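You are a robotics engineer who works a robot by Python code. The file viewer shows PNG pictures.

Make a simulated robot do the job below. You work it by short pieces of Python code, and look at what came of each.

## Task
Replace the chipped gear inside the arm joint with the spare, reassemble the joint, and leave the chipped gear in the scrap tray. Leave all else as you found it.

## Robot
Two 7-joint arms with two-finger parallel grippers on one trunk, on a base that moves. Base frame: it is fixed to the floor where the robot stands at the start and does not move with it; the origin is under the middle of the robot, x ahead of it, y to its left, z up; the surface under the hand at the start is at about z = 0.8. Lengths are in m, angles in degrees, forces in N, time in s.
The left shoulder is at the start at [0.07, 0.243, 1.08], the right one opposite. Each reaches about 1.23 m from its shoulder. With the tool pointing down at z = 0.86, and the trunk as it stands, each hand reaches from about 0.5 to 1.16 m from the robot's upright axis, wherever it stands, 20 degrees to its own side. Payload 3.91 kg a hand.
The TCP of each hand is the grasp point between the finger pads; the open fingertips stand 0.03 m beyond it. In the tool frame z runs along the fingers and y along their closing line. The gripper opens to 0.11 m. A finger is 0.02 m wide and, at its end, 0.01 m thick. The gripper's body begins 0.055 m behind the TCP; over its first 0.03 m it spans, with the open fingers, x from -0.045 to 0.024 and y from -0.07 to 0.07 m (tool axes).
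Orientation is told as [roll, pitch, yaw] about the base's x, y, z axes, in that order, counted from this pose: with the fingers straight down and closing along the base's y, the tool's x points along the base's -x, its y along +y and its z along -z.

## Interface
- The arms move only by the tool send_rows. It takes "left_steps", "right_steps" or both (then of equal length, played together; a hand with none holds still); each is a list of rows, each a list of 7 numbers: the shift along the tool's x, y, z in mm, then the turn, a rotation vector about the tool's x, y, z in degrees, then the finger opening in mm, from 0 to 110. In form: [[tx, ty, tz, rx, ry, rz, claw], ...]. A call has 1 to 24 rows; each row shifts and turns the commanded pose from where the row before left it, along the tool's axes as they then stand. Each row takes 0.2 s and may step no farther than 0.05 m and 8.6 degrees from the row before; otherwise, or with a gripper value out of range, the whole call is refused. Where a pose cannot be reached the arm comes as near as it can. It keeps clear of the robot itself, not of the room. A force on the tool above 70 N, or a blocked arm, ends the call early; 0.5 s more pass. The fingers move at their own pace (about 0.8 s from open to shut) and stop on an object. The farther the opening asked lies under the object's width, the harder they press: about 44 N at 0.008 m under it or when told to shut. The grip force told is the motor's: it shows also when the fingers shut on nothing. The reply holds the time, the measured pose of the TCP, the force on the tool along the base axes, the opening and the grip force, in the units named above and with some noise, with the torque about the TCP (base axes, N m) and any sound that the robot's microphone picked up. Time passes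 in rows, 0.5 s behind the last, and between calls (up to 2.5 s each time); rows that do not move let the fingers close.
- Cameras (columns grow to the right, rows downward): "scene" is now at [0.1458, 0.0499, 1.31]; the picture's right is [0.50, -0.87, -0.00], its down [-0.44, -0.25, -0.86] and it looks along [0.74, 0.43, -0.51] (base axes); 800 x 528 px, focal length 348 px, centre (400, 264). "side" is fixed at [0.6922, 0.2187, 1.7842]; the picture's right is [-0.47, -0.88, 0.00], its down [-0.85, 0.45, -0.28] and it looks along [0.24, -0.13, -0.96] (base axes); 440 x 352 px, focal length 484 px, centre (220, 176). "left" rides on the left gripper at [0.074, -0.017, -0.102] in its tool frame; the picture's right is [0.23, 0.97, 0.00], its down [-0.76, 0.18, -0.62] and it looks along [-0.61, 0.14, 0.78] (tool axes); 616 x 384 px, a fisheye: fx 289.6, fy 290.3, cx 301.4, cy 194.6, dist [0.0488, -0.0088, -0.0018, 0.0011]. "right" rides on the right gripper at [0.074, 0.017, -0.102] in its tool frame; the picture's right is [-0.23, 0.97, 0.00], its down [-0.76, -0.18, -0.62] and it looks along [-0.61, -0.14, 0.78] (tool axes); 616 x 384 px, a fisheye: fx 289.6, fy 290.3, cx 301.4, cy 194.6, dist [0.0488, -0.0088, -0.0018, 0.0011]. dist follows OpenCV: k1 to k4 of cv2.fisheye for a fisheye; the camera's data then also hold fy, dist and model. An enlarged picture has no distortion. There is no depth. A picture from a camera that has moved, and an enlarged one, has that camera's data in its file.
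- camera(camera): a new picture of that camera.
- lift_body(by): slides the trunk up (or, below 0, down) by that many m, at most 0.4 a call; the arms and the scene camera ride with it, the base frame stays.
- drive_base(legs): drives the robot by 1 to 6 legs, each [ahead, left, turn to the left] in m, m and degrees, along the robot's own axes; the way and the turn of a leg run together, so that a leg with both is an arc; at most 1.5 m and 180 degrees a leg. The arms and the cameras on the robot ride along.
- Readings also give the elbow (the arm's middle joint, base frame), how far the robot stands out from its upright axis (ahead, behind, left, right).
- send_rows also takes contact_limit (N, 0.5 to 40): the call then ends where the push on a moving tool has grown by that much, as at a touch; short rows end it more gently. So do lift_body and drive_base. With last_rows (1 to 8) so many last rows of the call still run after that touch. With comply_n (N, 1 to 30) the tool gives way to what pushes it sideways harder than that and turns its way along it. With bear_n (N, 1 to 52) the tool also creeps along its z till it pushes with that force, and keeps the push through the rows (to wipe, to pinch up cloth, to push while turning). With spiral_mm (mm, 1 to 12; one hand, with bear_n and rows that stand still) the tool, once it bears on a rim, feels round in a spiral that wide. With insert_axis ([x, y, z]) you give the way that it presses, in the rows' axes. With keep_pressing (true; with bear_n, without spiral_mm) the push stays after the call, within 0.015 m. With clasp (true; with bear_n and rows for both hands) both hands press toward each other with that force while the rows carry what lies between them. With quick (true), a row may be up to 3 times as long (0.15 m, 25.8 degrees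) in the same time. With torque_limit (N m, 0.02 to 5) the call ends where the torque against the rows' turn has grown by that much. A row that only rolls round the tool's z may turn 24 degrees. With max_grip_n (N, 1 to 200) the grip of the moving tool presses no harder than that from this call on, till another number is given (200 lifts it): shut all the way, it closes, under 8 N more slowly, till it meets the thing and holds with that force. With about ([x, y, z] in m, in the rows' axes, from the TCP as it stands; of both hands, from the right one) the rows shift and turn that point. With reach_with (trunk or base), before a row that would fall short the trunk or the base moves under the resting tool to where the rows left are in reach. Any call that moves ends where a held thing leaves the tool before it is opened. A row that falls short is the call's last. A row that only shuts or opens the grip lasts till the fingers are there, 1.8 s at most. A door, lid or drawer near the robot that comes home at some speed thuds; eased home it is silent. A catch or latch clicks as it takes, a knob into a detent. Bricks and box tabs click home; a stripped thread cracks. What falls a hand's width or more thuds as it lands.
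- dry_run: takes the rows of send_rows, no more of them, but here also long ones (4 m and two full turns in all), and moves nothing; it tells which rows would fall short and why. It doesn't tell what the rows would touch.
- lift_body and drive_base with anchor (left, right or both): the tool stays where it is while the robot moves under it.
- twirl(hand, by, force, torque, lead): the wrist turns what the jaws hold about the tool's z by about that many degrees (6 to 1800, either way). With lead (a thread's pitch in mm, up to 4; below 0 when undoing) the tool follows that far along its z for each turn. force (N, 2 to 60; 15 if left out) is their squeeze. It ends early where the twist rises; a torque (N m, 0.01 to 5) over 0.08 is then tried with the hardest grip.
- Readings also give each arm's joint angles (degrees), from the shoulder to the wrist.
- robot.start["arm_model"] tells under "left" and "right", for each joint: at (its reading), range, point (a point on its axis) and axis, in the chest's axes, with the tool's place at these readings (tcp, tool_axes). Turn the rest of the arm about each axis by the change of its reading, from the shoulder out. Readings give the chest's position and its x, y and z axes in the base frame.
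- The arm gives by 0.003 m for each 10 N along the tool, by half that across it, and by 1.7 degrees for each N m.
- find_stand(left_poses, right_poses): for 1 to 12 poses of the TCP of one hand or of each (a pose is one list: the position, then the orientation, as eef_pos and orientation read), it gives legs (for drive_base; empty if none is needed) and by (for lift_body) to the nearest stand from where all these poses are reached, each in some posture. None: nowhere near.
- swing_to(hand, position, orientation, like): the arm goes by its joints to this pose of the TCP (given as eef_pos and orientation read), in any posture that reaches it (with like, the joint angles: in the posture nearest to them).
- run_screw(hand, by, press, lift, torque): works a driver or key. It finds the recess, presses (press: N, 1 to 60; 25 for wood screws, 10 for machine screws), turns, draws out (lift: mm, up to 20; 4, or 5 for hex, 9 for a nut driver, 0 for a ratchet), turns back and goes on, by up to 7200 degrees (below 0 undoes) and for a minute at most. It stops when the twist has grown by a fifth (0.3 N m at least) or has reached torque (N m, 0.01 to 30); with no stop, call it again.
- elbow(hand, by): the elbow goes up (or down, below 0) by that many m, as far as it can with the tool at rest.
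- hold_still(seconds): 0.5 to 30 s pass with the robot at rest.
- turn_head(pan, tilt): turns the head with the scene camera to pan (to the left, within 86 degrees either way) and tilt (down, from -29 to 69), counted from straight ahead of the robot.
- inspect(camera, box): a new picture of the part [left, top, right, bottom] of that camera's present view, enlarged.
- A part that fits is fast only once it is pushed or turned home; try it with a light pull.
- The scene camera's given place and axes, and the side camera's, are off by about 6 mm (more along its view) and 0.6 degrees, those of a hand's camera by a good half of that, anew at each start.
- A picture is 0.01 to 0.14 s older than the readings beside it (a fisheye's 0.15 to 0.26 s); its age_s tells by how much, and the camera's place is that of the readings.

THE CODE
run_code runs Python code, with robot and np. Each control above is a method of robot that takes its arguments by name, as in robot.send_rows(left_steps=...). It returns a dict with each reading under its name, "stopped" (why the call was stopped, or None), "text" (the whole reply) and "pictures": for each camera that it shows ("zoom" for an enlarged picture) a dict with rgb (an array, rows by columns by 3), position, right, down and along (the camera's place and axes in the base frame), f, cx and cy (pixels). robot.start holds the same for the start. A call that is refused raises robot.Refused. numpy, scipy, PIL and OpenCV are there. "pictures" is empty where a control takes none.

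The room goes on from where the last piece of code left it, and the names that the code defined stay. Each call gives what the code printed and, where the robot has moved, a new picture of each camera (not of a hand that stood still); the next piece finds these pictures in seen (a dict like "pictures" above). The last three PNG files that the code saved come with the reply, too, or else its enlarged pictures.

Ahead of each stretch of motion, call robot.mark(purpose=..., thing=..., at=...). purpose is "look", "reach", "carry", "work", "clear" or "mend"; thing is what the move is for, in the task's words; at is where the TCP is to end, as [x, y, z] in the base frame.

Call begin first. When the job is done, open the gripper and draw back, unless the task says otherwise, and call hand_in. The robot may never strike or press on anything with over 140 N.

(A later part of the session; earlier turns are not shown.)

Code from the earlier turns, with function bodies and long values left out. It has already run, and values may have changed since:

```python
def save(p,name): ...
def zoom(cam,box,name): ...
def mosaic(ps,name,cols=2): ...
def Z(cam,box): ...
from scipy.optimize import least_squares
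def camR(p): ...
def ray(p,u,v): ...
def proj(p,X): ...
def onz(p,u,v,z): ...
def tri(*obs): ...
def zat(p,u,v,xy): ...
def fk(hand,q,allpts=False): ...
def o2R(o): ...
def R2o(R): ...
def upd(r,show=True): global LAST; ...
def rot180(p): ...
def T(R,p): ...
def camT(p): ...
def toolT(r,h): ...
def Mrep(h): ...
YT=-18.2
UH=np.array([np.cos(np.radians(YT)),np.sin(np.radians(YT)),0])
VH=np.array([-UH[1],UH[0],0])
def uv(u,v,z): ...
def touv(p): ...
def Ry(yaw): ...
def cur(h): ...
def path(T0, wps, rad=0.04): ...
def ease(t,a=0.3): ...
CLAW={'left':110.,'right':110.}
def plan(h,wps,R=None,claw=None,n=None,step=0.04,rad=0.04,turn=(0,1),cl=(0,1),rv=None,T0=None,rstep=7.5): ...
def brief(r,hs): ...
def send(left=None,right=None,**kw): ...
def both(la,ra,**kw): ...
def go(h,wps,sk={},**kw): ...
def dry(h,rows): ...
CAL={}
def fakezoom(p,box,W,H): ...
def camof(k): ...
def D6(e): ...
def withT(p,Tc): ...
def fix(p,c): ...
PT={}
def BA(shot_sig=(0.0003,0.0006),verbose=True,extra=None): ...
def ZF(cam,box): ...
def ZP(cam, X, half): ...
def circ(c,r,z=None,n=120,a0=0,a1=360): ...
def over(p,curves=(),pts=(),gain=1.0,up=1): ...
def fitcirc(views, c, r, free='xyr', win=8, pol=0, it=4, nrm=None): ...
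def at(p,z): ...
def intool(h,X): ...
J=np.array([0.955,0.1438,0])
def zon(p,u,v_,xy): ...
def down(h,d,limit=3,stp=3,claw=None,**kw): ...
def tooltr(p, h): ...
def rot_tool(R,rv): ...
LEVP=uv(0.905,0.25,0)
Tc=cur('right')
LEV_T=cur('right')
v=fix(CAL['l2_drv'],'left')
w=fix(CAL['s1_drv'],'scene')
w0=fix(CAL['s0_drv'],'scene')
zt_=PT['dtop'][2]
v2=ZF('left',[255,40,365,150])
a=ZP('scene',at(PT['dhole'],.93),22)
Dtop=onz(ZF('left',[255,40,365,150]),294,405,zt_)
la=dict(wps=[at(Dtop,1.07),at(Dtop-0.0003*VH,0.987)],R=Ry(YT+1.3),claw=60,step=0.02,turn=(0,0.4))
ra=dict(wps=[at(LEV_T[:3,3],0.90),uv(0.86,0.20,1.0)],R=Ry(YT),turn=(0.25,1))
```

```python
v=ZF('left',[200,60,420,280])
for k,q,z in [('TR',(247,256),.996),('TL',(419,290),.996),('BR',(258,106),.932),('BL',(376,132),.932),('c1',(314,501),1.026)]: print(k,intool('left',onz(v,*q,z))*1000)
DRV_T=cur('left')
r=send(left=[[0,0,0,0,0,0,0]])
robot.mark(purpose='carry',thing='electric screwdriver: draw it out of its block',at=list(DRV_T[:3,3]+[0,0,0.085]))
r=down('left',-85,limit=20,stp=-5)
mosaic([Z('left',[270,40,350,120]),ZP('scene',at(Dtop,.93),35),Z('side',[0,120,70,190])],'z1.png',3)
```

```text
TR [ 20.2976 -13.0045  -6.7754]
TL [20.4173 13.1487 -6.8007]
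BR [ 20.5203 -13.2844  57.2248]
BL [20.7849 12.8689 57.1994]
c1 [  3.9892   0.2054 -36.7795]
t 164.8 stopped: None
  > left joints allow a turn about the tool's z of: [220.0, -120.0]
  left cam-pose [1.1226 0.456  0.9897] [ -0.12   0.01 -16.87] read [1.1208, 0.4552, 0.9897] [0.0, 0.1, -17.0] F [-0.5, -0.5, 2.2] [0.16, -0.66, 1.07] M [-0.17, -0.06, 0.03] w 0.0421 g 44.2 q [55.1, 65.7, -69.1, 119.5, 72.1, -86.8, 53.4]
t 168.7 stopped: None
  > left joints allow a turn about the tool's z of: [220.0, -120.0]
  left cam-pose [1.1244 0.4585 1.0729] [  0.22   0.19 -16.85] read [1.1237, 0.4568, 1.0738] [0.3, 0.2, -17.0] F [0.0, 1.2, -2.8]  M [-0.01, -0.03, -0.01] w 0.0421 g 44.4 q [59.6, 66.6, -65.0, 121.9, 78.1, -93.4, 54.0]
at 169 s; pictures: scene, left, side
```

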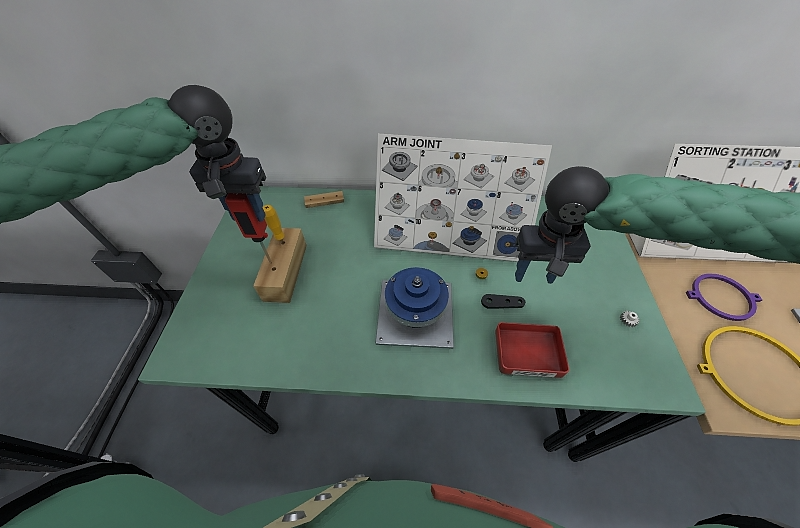

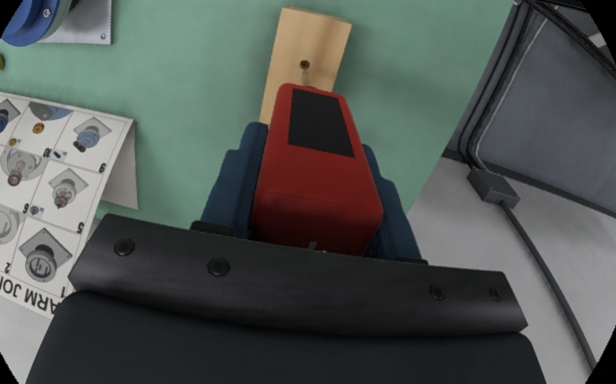

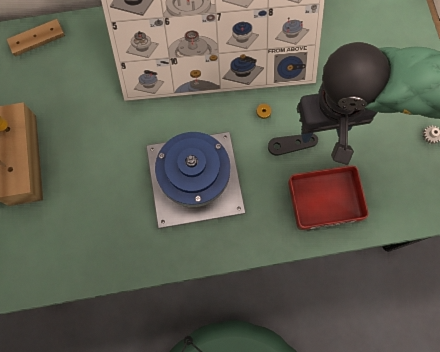

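```python
a=ZF('left',[282,50,332,100]); b=ZP('scene',at(Dtop,.90),22); c=ZF('side',[0,145,40,190])
mosaic([over(a,gain=1.3),over(b,gain=1.3),c],'z4.png',3)
```

```text
at 169 s; pictures: none, as the robot has not moved
```

View /workdir/runs/start0/z4.png

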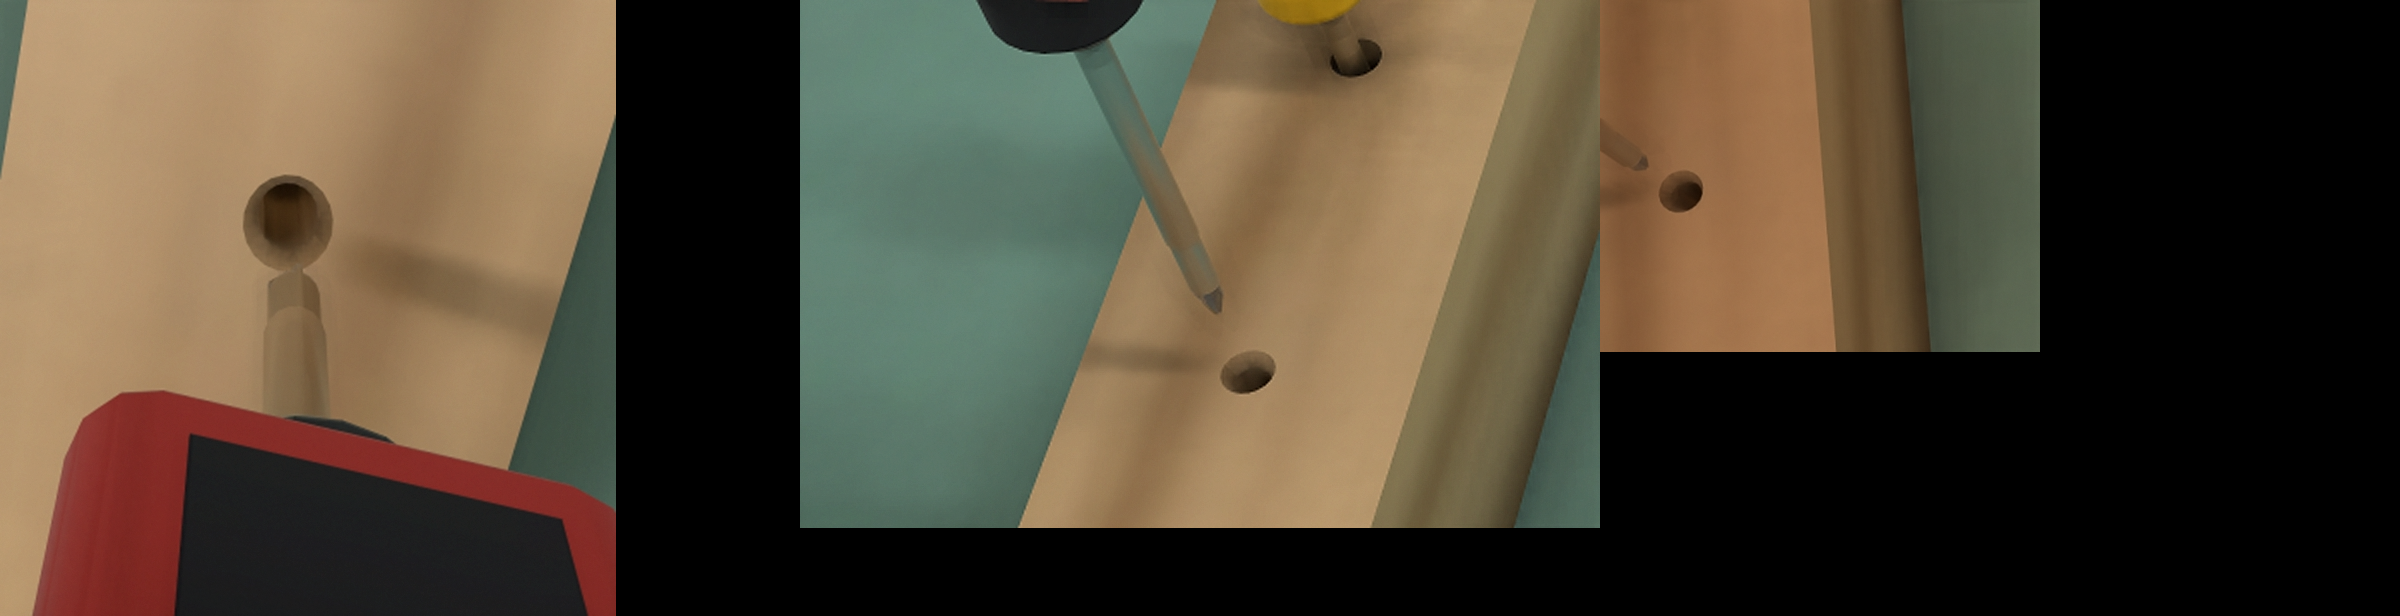

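```python
def shift_to(p,obs):
    # slide a picture's place sideways so that known points fall on their pixels
    R=camR(p)
    def res(d): 
        q=withT(p,T(R,p['position']+R@np.r_[d,0])); return np.concatenate([proj(q,X)-px for X,px in obs])
    d=least_squares(res,[0,0],x_scale=.001).x
    return withT(p,T(R,p['position']+R@np.r_[d,0])),R@np.r_[d,0]
H=PT['dhole']
a2,da=shift_to(a,[(H,(288,222))]); b2,db=shift_to(b,[(H,(448,372))]); c2,dc=shift_to(c,[(H,(81,191))]); print(da,db,dc)
X,e=tri((a2,298,268),(b2,418,314),(c2,48,166)); print(X,e,intool('left',X-da))
TIP=intool('left',X-da)
sc=ZP('scene',at(J,.9),32); sd=ZP('side',at(J,.9),42); rr=ZF('right',[490,75,550,135])
mosaic([sc,sd,rr],'z1.png',3)
J=np.array([0.9553,0.1436,0])
print(touv(PT['scrF']-J),touv(PT['scrL']-J))
```

```text
[-0.0003 -0.0029 -0.0001] [ 0.     -0.0018  0.0004] [-0.0002 -0.0017  0.0002]
[1.1237 0.4567 0.8878] [0.5, 0.2, 0.5] [0.0001 0.0002 0.185 ]
[-0.0638 -0.0001  0.8927] [0.0317 0.0554 0.8923]
at 169 s; pictures: none, as the robot has not moved
```

View /workdir/runs/start0/z1.png

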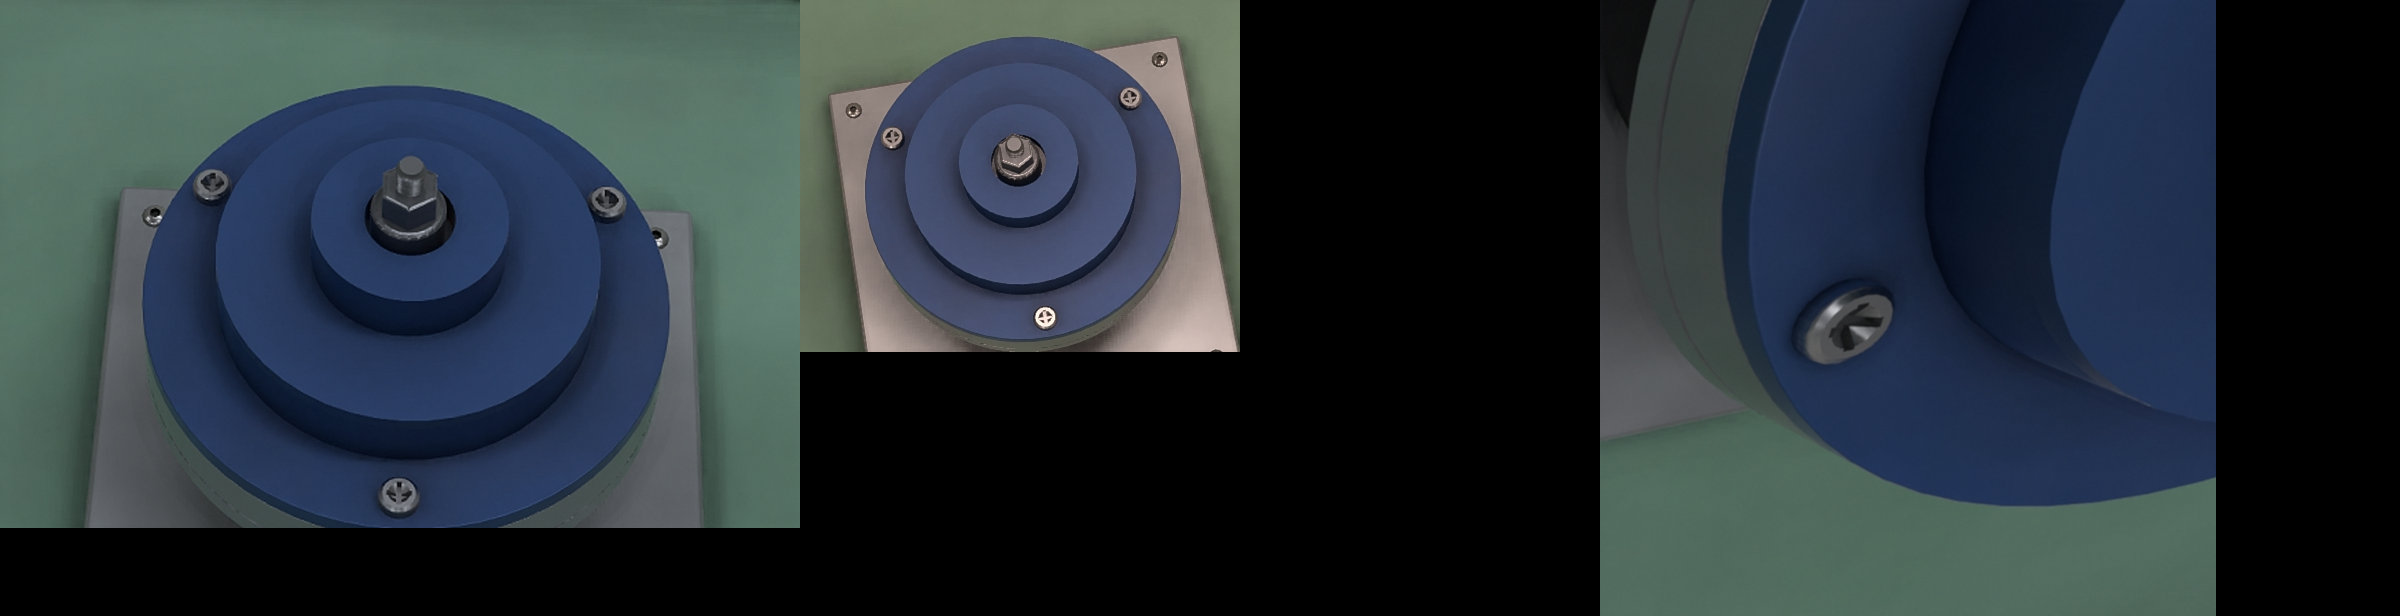

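```python
SCR={'F':at(J-0.064*UH,.8928),'L':at(J+0.032*UH+0.0554*VH,.8928),'R':at(J+0.032*UH-0.0554*VH,.8928)}
RD=Ry(YT)
def tcp_for(tip,R=None): 
    R=RD if R is None else R
    return np.array(tip)-R@TIP
def tipnow(): return (cur('left')@np.r_[TIP,1])[:3]
robot.mark(purpose='reach',thing='left cover screw, with the electric screwdriver',at=list(tcp_for(SCR['L']+[0,0,0.007])))
t0=tipnow()
r=go('left',[tcp_for(at(t0,0.935)),tcp_for(at(SCR['L'],0.935)),tcp_for(SCR['L']+[0,0,0.007])],R=RD,rad=[0.04,0.025],turn=(0,0.6))
TB=[282,45,332,95]
def tipviews(X,rb=True):
    a=ZF('left',TB); b=ZP('scene',X,14); 
    ims=[over(a,pts=[X,tipnow()],gain=1.3),over(b,pts=[X,tipnow()],gain=1.3)]; c=None
    if rb:
        try: c=ZP('right',X+[0,0,.005],26); ims.append(over(c,pts=[X,tipnow()],gain=1.3))
        except Exception as e: print(e)
    mosaic(ims,'z1.png',3); return a,b,c
a,b,c=tipviews(SCR['L'])
```

```text
t 172.3 stopped: None
  > left joints allow a turn about the tool's z of: [250.0, -90.0]
  left cam-pose [1.0018 0.1847 1.0854] [ -0.01  -0.3  -18.42] read [1.0015, 0.1859, 1.0869] [0.0, -0.1, -18.3] F [0.2, 0.1, -3.9]  M [0.01, -0.01, -0.04] w 0.0421 g 44.0 q [68.1, 37.4, -75.1, 123.6, 75.5, -100.2, 82.7]
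at 172 s; pictures: scene, left, side
```

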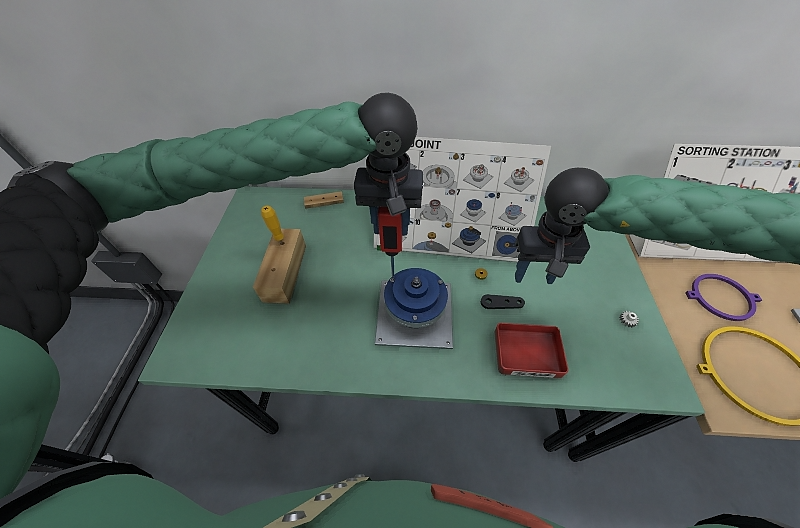

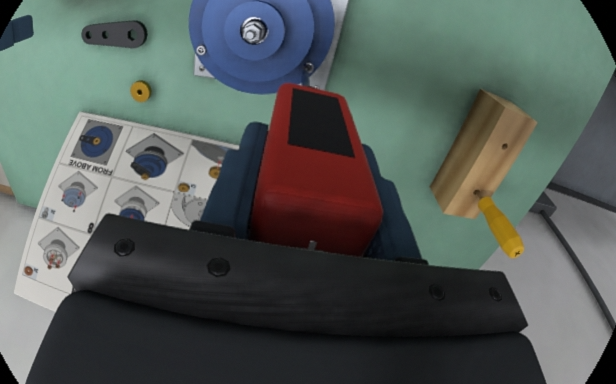

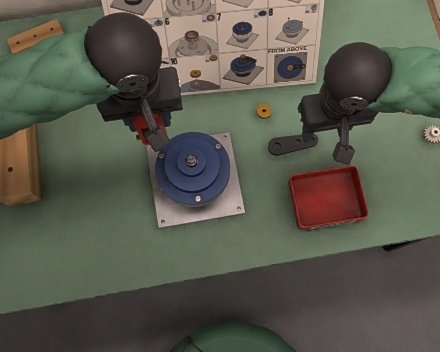

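```python
def tipviews(X,rb=True):
    a=ZF('left',TB); b=ZP('scene',X,14); sd=ZP('side',X,14)
    ims=[over(a,pts=[X,tipnow()],gain=1.3),over(b,pts=[X,tipnow()],gain=1.3),over(sd,pts=[X,tipnow()],gain=1.2)]; c=None
    if rb:
        try: c=ZP('right',X+[0,0,.005],26); ims.append(over(c,pts=[X,tipnow()],gain=1.3))
        except Exception as e: print(e)
    mosaic(ims,'z1.png',2); return a,b,c
a,b,c=tipviews(SCR['L'],False)
```

```text
at 172 s; pictures: z1.png
```

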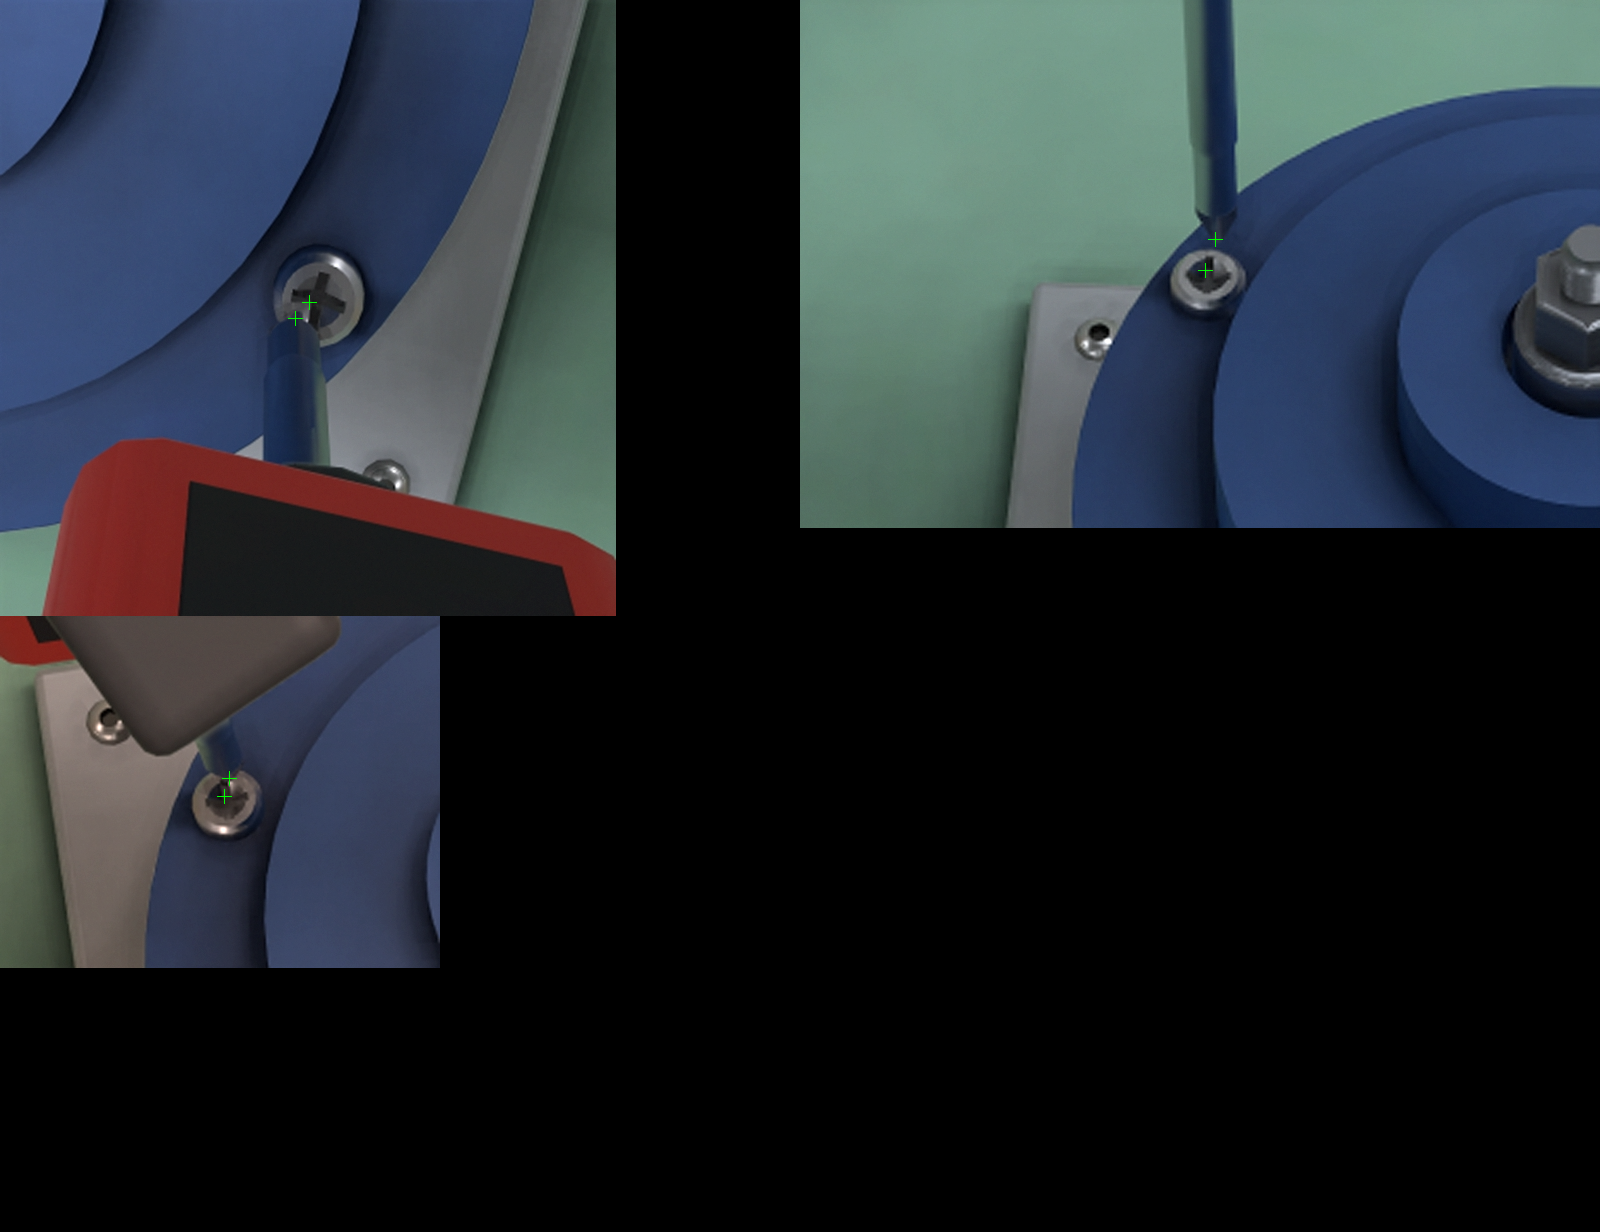

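```python
def aim(a,px,z,dz=None):
    X=onz(a,*px,z); t=tipnow(); d=X-t; print('aim error mm (uv)',touv(d)*1000)
    d[2]=0 if dz is None else z+dz-t[2]
    return d
def nudge(h,d,n=1,**kw):
    dv=cur(h)[:3,:3].T@np.array(d)*1000/n
    return send(**{h:[[float(dv[0]),float(dv[1]),float(dv[2]),0,0,0,CLAW[h]]]*n},**kw)
robot.mark(purpose='work',thing='left cover screw: undo it',at=list(tcp_for(SCR['L'])))
r=nudge('left',aim(a,(319,301),.8925,0.005))
r=upd(robot.run_screw(hand='left',by=-2500,press=15,lift=4),False); brief(r,['left'])
a,b,c=tipviews(SCR['L'],False)
```

```text
aim error mm (uv) [-0.511   2.8904 -7.8375]
t 173.1 stopped: None
  > left joints allow a turn about the tool's z of: [250.0, -90.0]
  left cam-pose [1.0017 0.1868 1.084 ] [ -0.07  -0.24 -18.43] read [1.0011, 0.187, 1.0829] [0.0, -0.1, -18.3] F [0.2, -0.3, -2.9]  M [0.01, 0.01, 0.0] w 0.0421 g 43.9 q [67.9, 37.7, -75.2, 123.7, 75.3, -100.1, 82.5]
t 259.3 stopped: it comes no further out
  > turned: 0.0
  > stopped: it comes no further out
  left cam-pose [1.0019 0.1851 1.0798] [  0.07  -0.48 -18.51] read [1.0006, 0.1859, 1.0792] [0.1, -0.5, -18.4] F [-0.7, 0.2, -3.4]  M [0.0, -0.01, 0.0] w 0.0421 g 44.2 q [66.5, 37.3, -74.0, 123.6, 74.2, -101.1, 82.2]
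at 259 s; pictures: scene, left, side, z1.png
```

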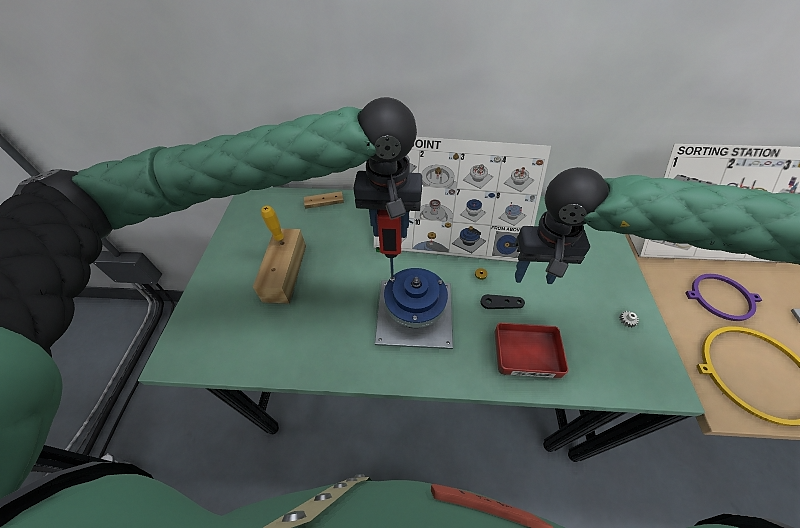

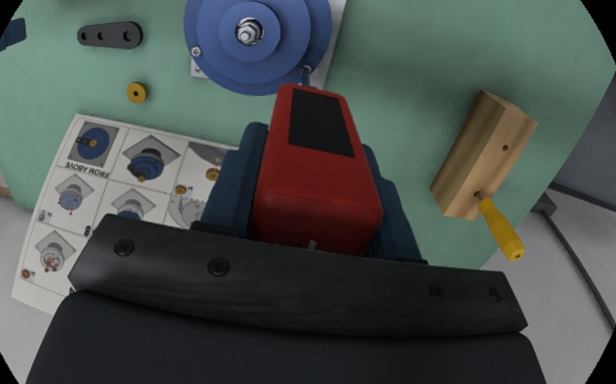

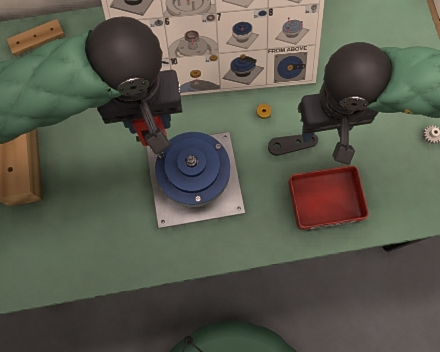

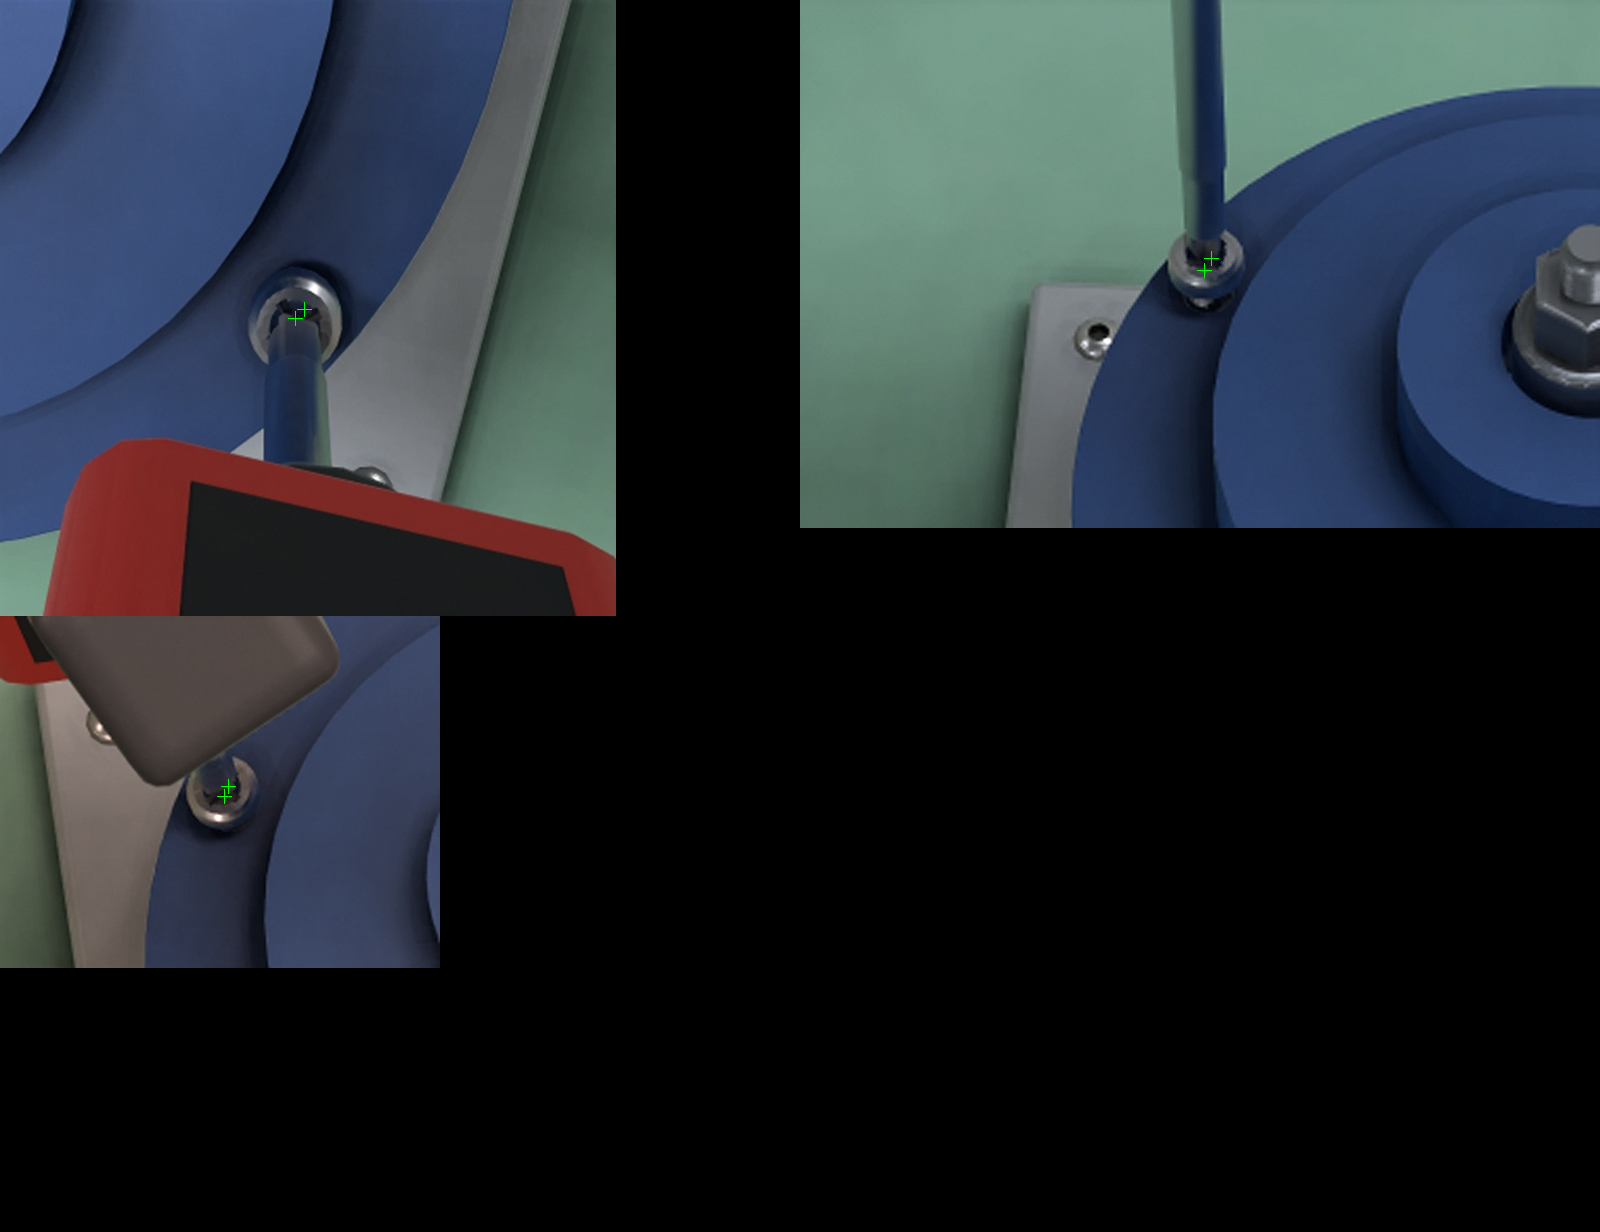

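```python
robot.mark(purpose='carry',thing='left cover screw: draw it out on the magnet',at=list(tcp_for(SCR['L']+[0,0,0.022])))
r=nudge('left',[0,0,0.020],n=7)
a,b,c=tipviews(SCR['L']+[0,0,0.008],False)
```

```text
t 261.1 stopped: None
  > left joints allow a turn about the tool's z of: [250.0, -90.0]
  left cam-pose [1.0016 0.1861 1.1001] [  0.15  -0.51 -18.42] read [1.0016, 0.1861, 1.0997] [0.2, -0.5, -18.4] F [0.8, -0.5, -2.9]  M [-0.02, -0.01, 0.03] w 0.0421 g 43.6 q [70.7, 37.7, -76.4, 123.9, 77.2, -99.6, 83.3]
at 261 s; pictures: scene, left, side, z1.png
```

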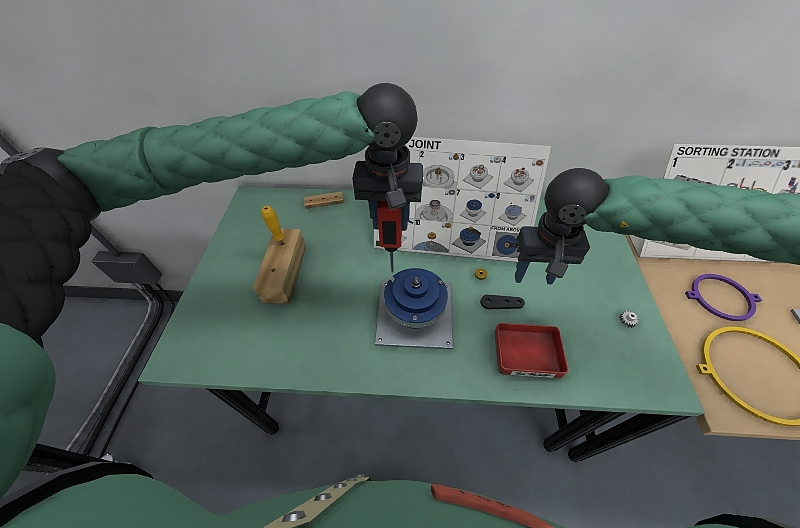

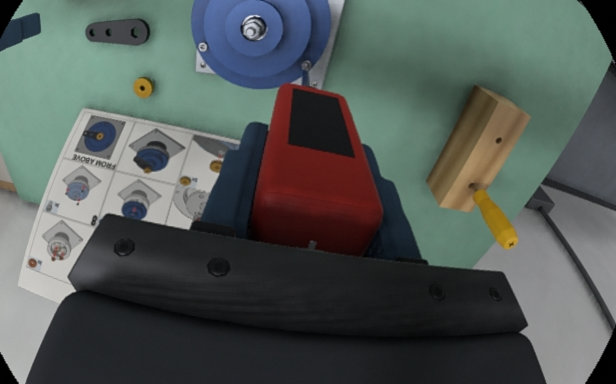

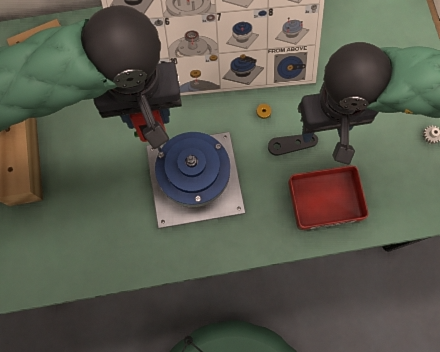

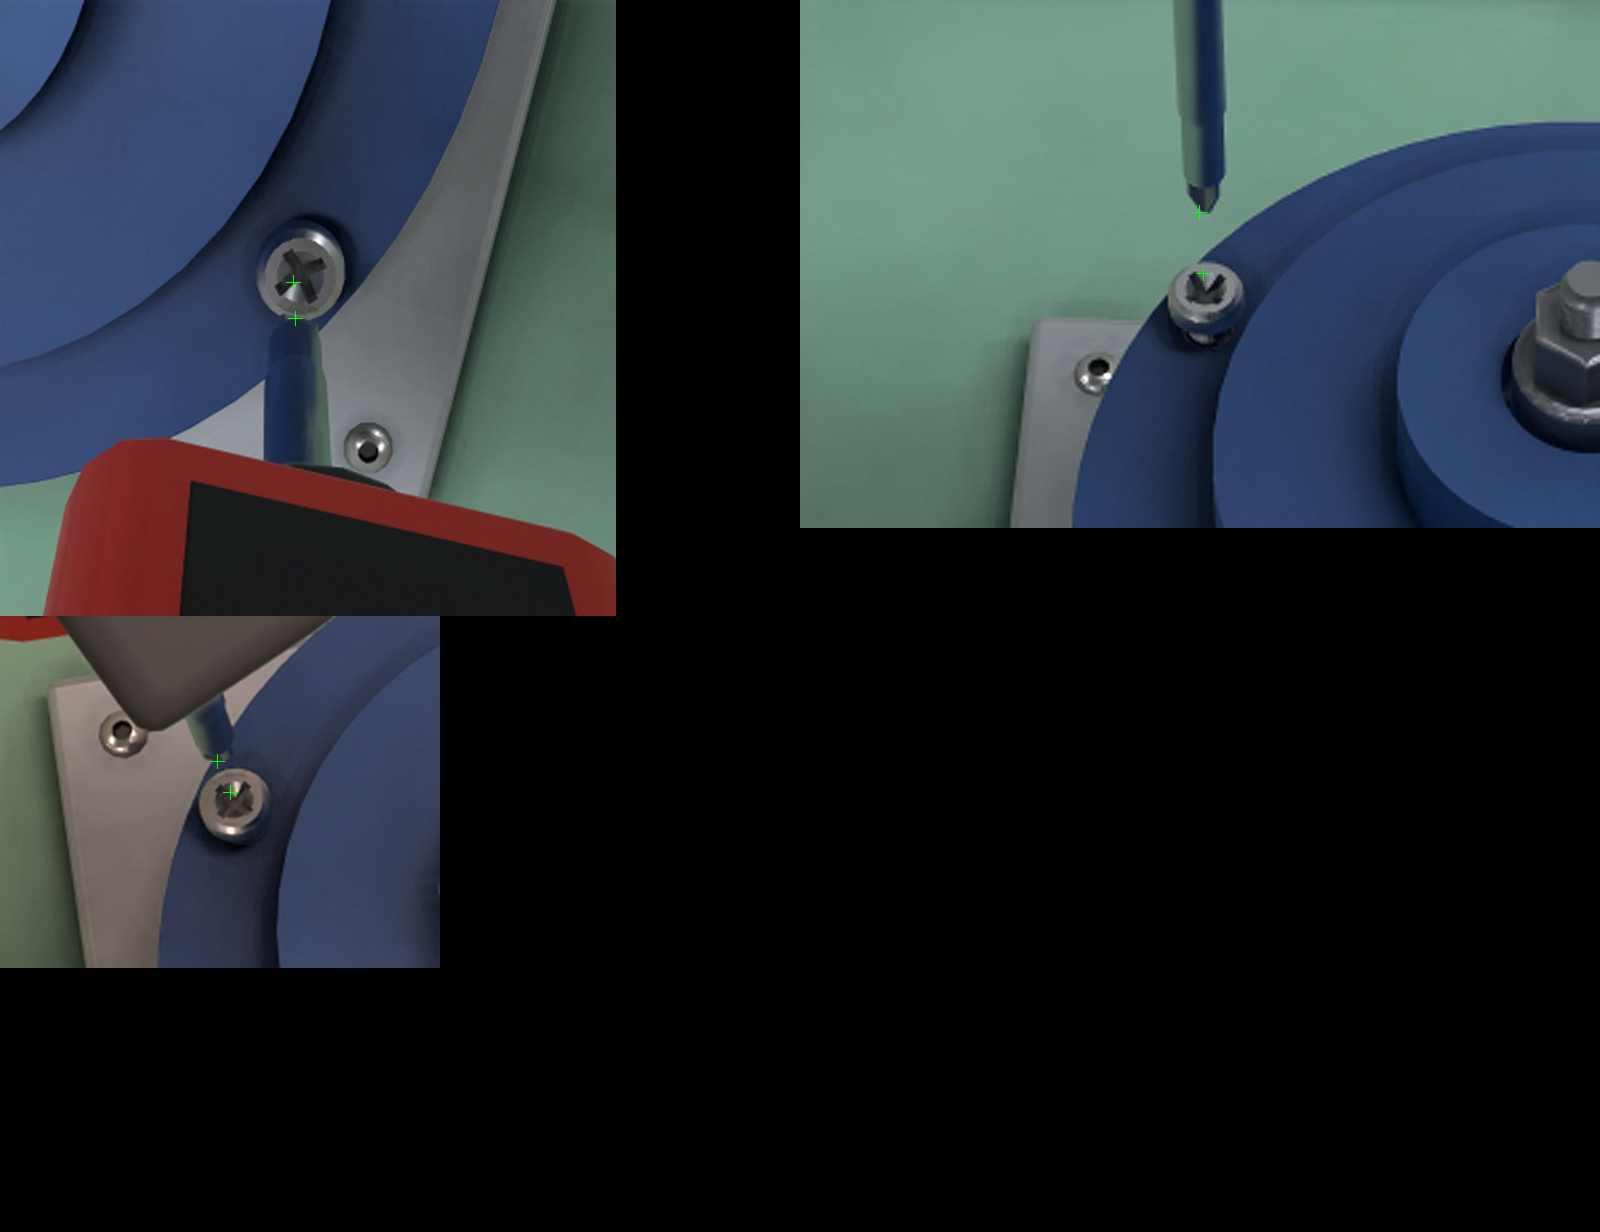

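```python
robot.mark(purpose='mend',thing='left cover screw: take it up on the magnet',at=list(tcp_for(SCR['L']+[0,0,0.02])))
print(zon(b,406,293,SCR['L']))
r=nudge('left',aim(a,(302,277),.8972,0.004),n=2)
r=upd(robot.run_screw(hand='left',by=-360,press=6,lift=16),False); brief(r,['left'])
a,b,c=tipviews(SCR['L']+[0,0,0.008],False)
```

```text
[1.0029 0.1859 0.8957]
aim error mm (uv) [ -0.1696   1.0219 -17.8657]
t 262.4 stopped: None
  > left joints allow a turn about the tool's z of: [250.0, -90.0]
  left cam-pose [0.9999 0.1847 1.0846] [  0.03  -0.44 -18.43] read [1.0003, 0.1862, 1.0847] [0.1, -0.5, -18.4] F [-1.0, 0.5, -2.9]  M [0.03, -0.02, 0.03] w 0.0421 g 43.5 q [69.7, 37.8, -77.0, 123.7, 75.8, -98.9, 83.0]
t 353.1 stopped: the bit has found no recess
  > turned: 0.0
  > stopped: the bit has found no recess
  left cam-pose [0.9991 0.1841 1.0807] [  0.55   0.14 -84.21] read [0.999, 0.185, 1.0828] [0.7, 0.2, -84.3] F [0.0, -0.1, -3.3]  M [0.04, -0.03, 0.0] w 0.0421 g 44.1 q [71.4, 38.0, -79.4, 123.8, 76.1, -97.4, 17.8]
at 353 s; pictures: scene, left, side, z1.png
```

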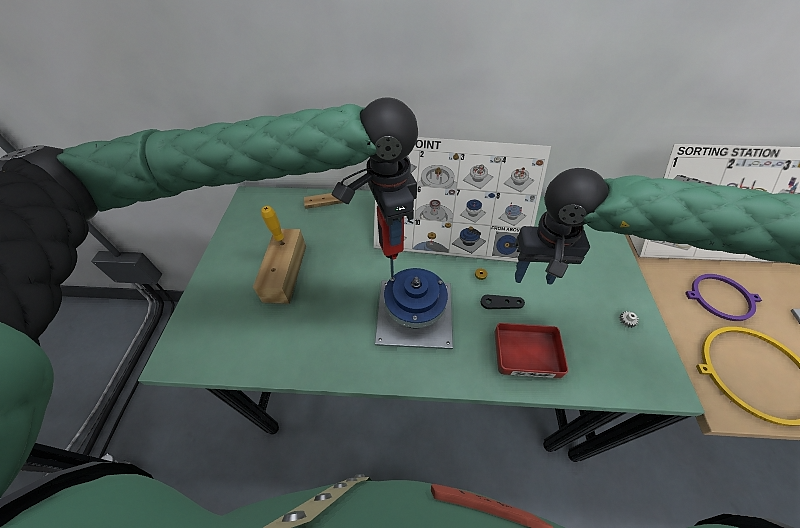

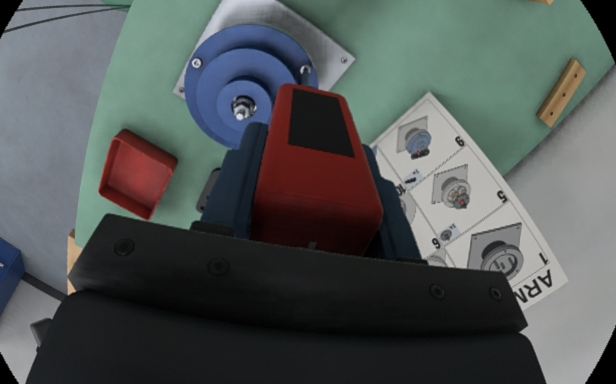

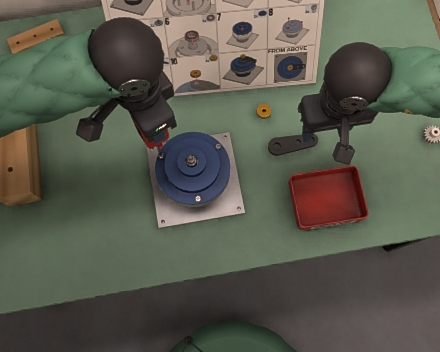

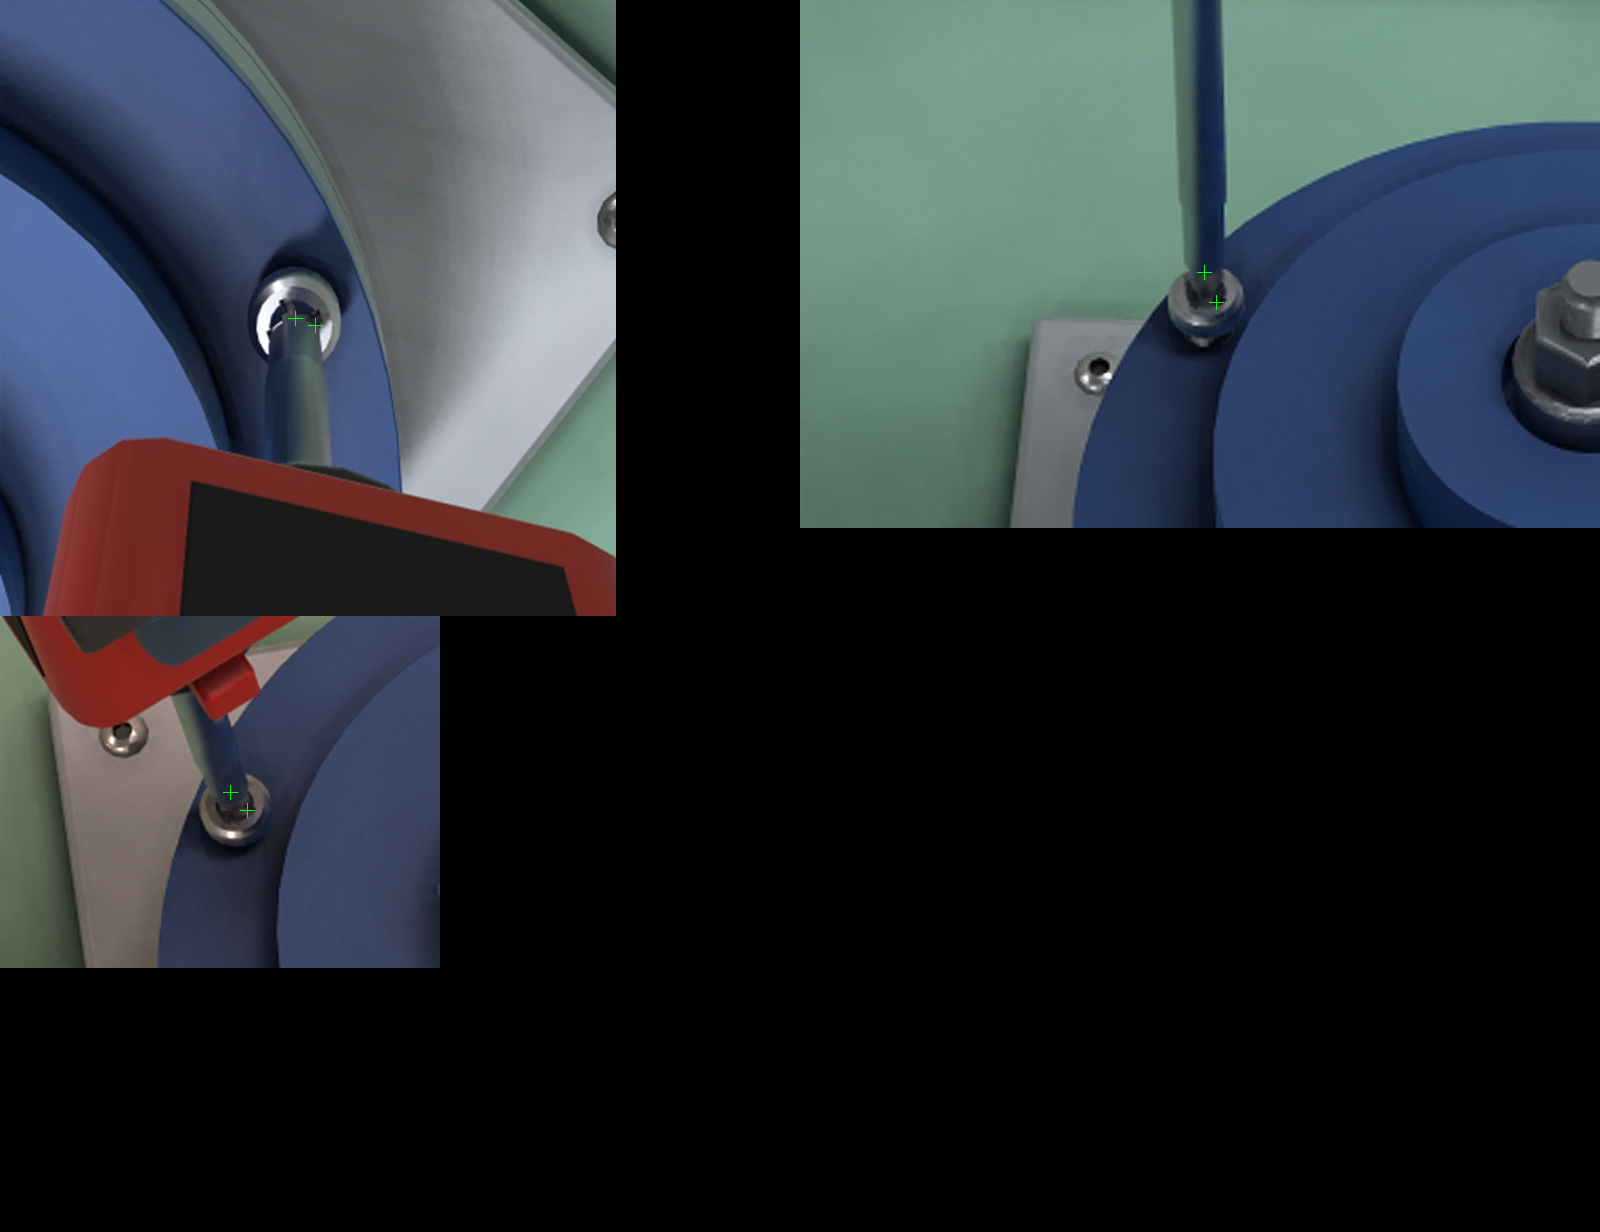

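```python
b=ZP('scene',SCR['L']+[0,0,.005],7); sd=ZP('side',SCR['L']+[0,0,.005],8); a=ZF('left',[295,58,319,82])
c=None
try:
    c=ZF('right',[590,100,616,140])
except Exception as e: print(e)
zs_=[SCR['L']+[0,0,k/1000] for k in range(-4,13,2)]
mosaic([over(b,pts=[],gain=1.5),over(b,[np.array(zs_)],gain=1.5),over(sd,gain=1.3),over(a,gain=1.2)],'z1.png')
```

```text
at 353 s; pictures: z1.png
```

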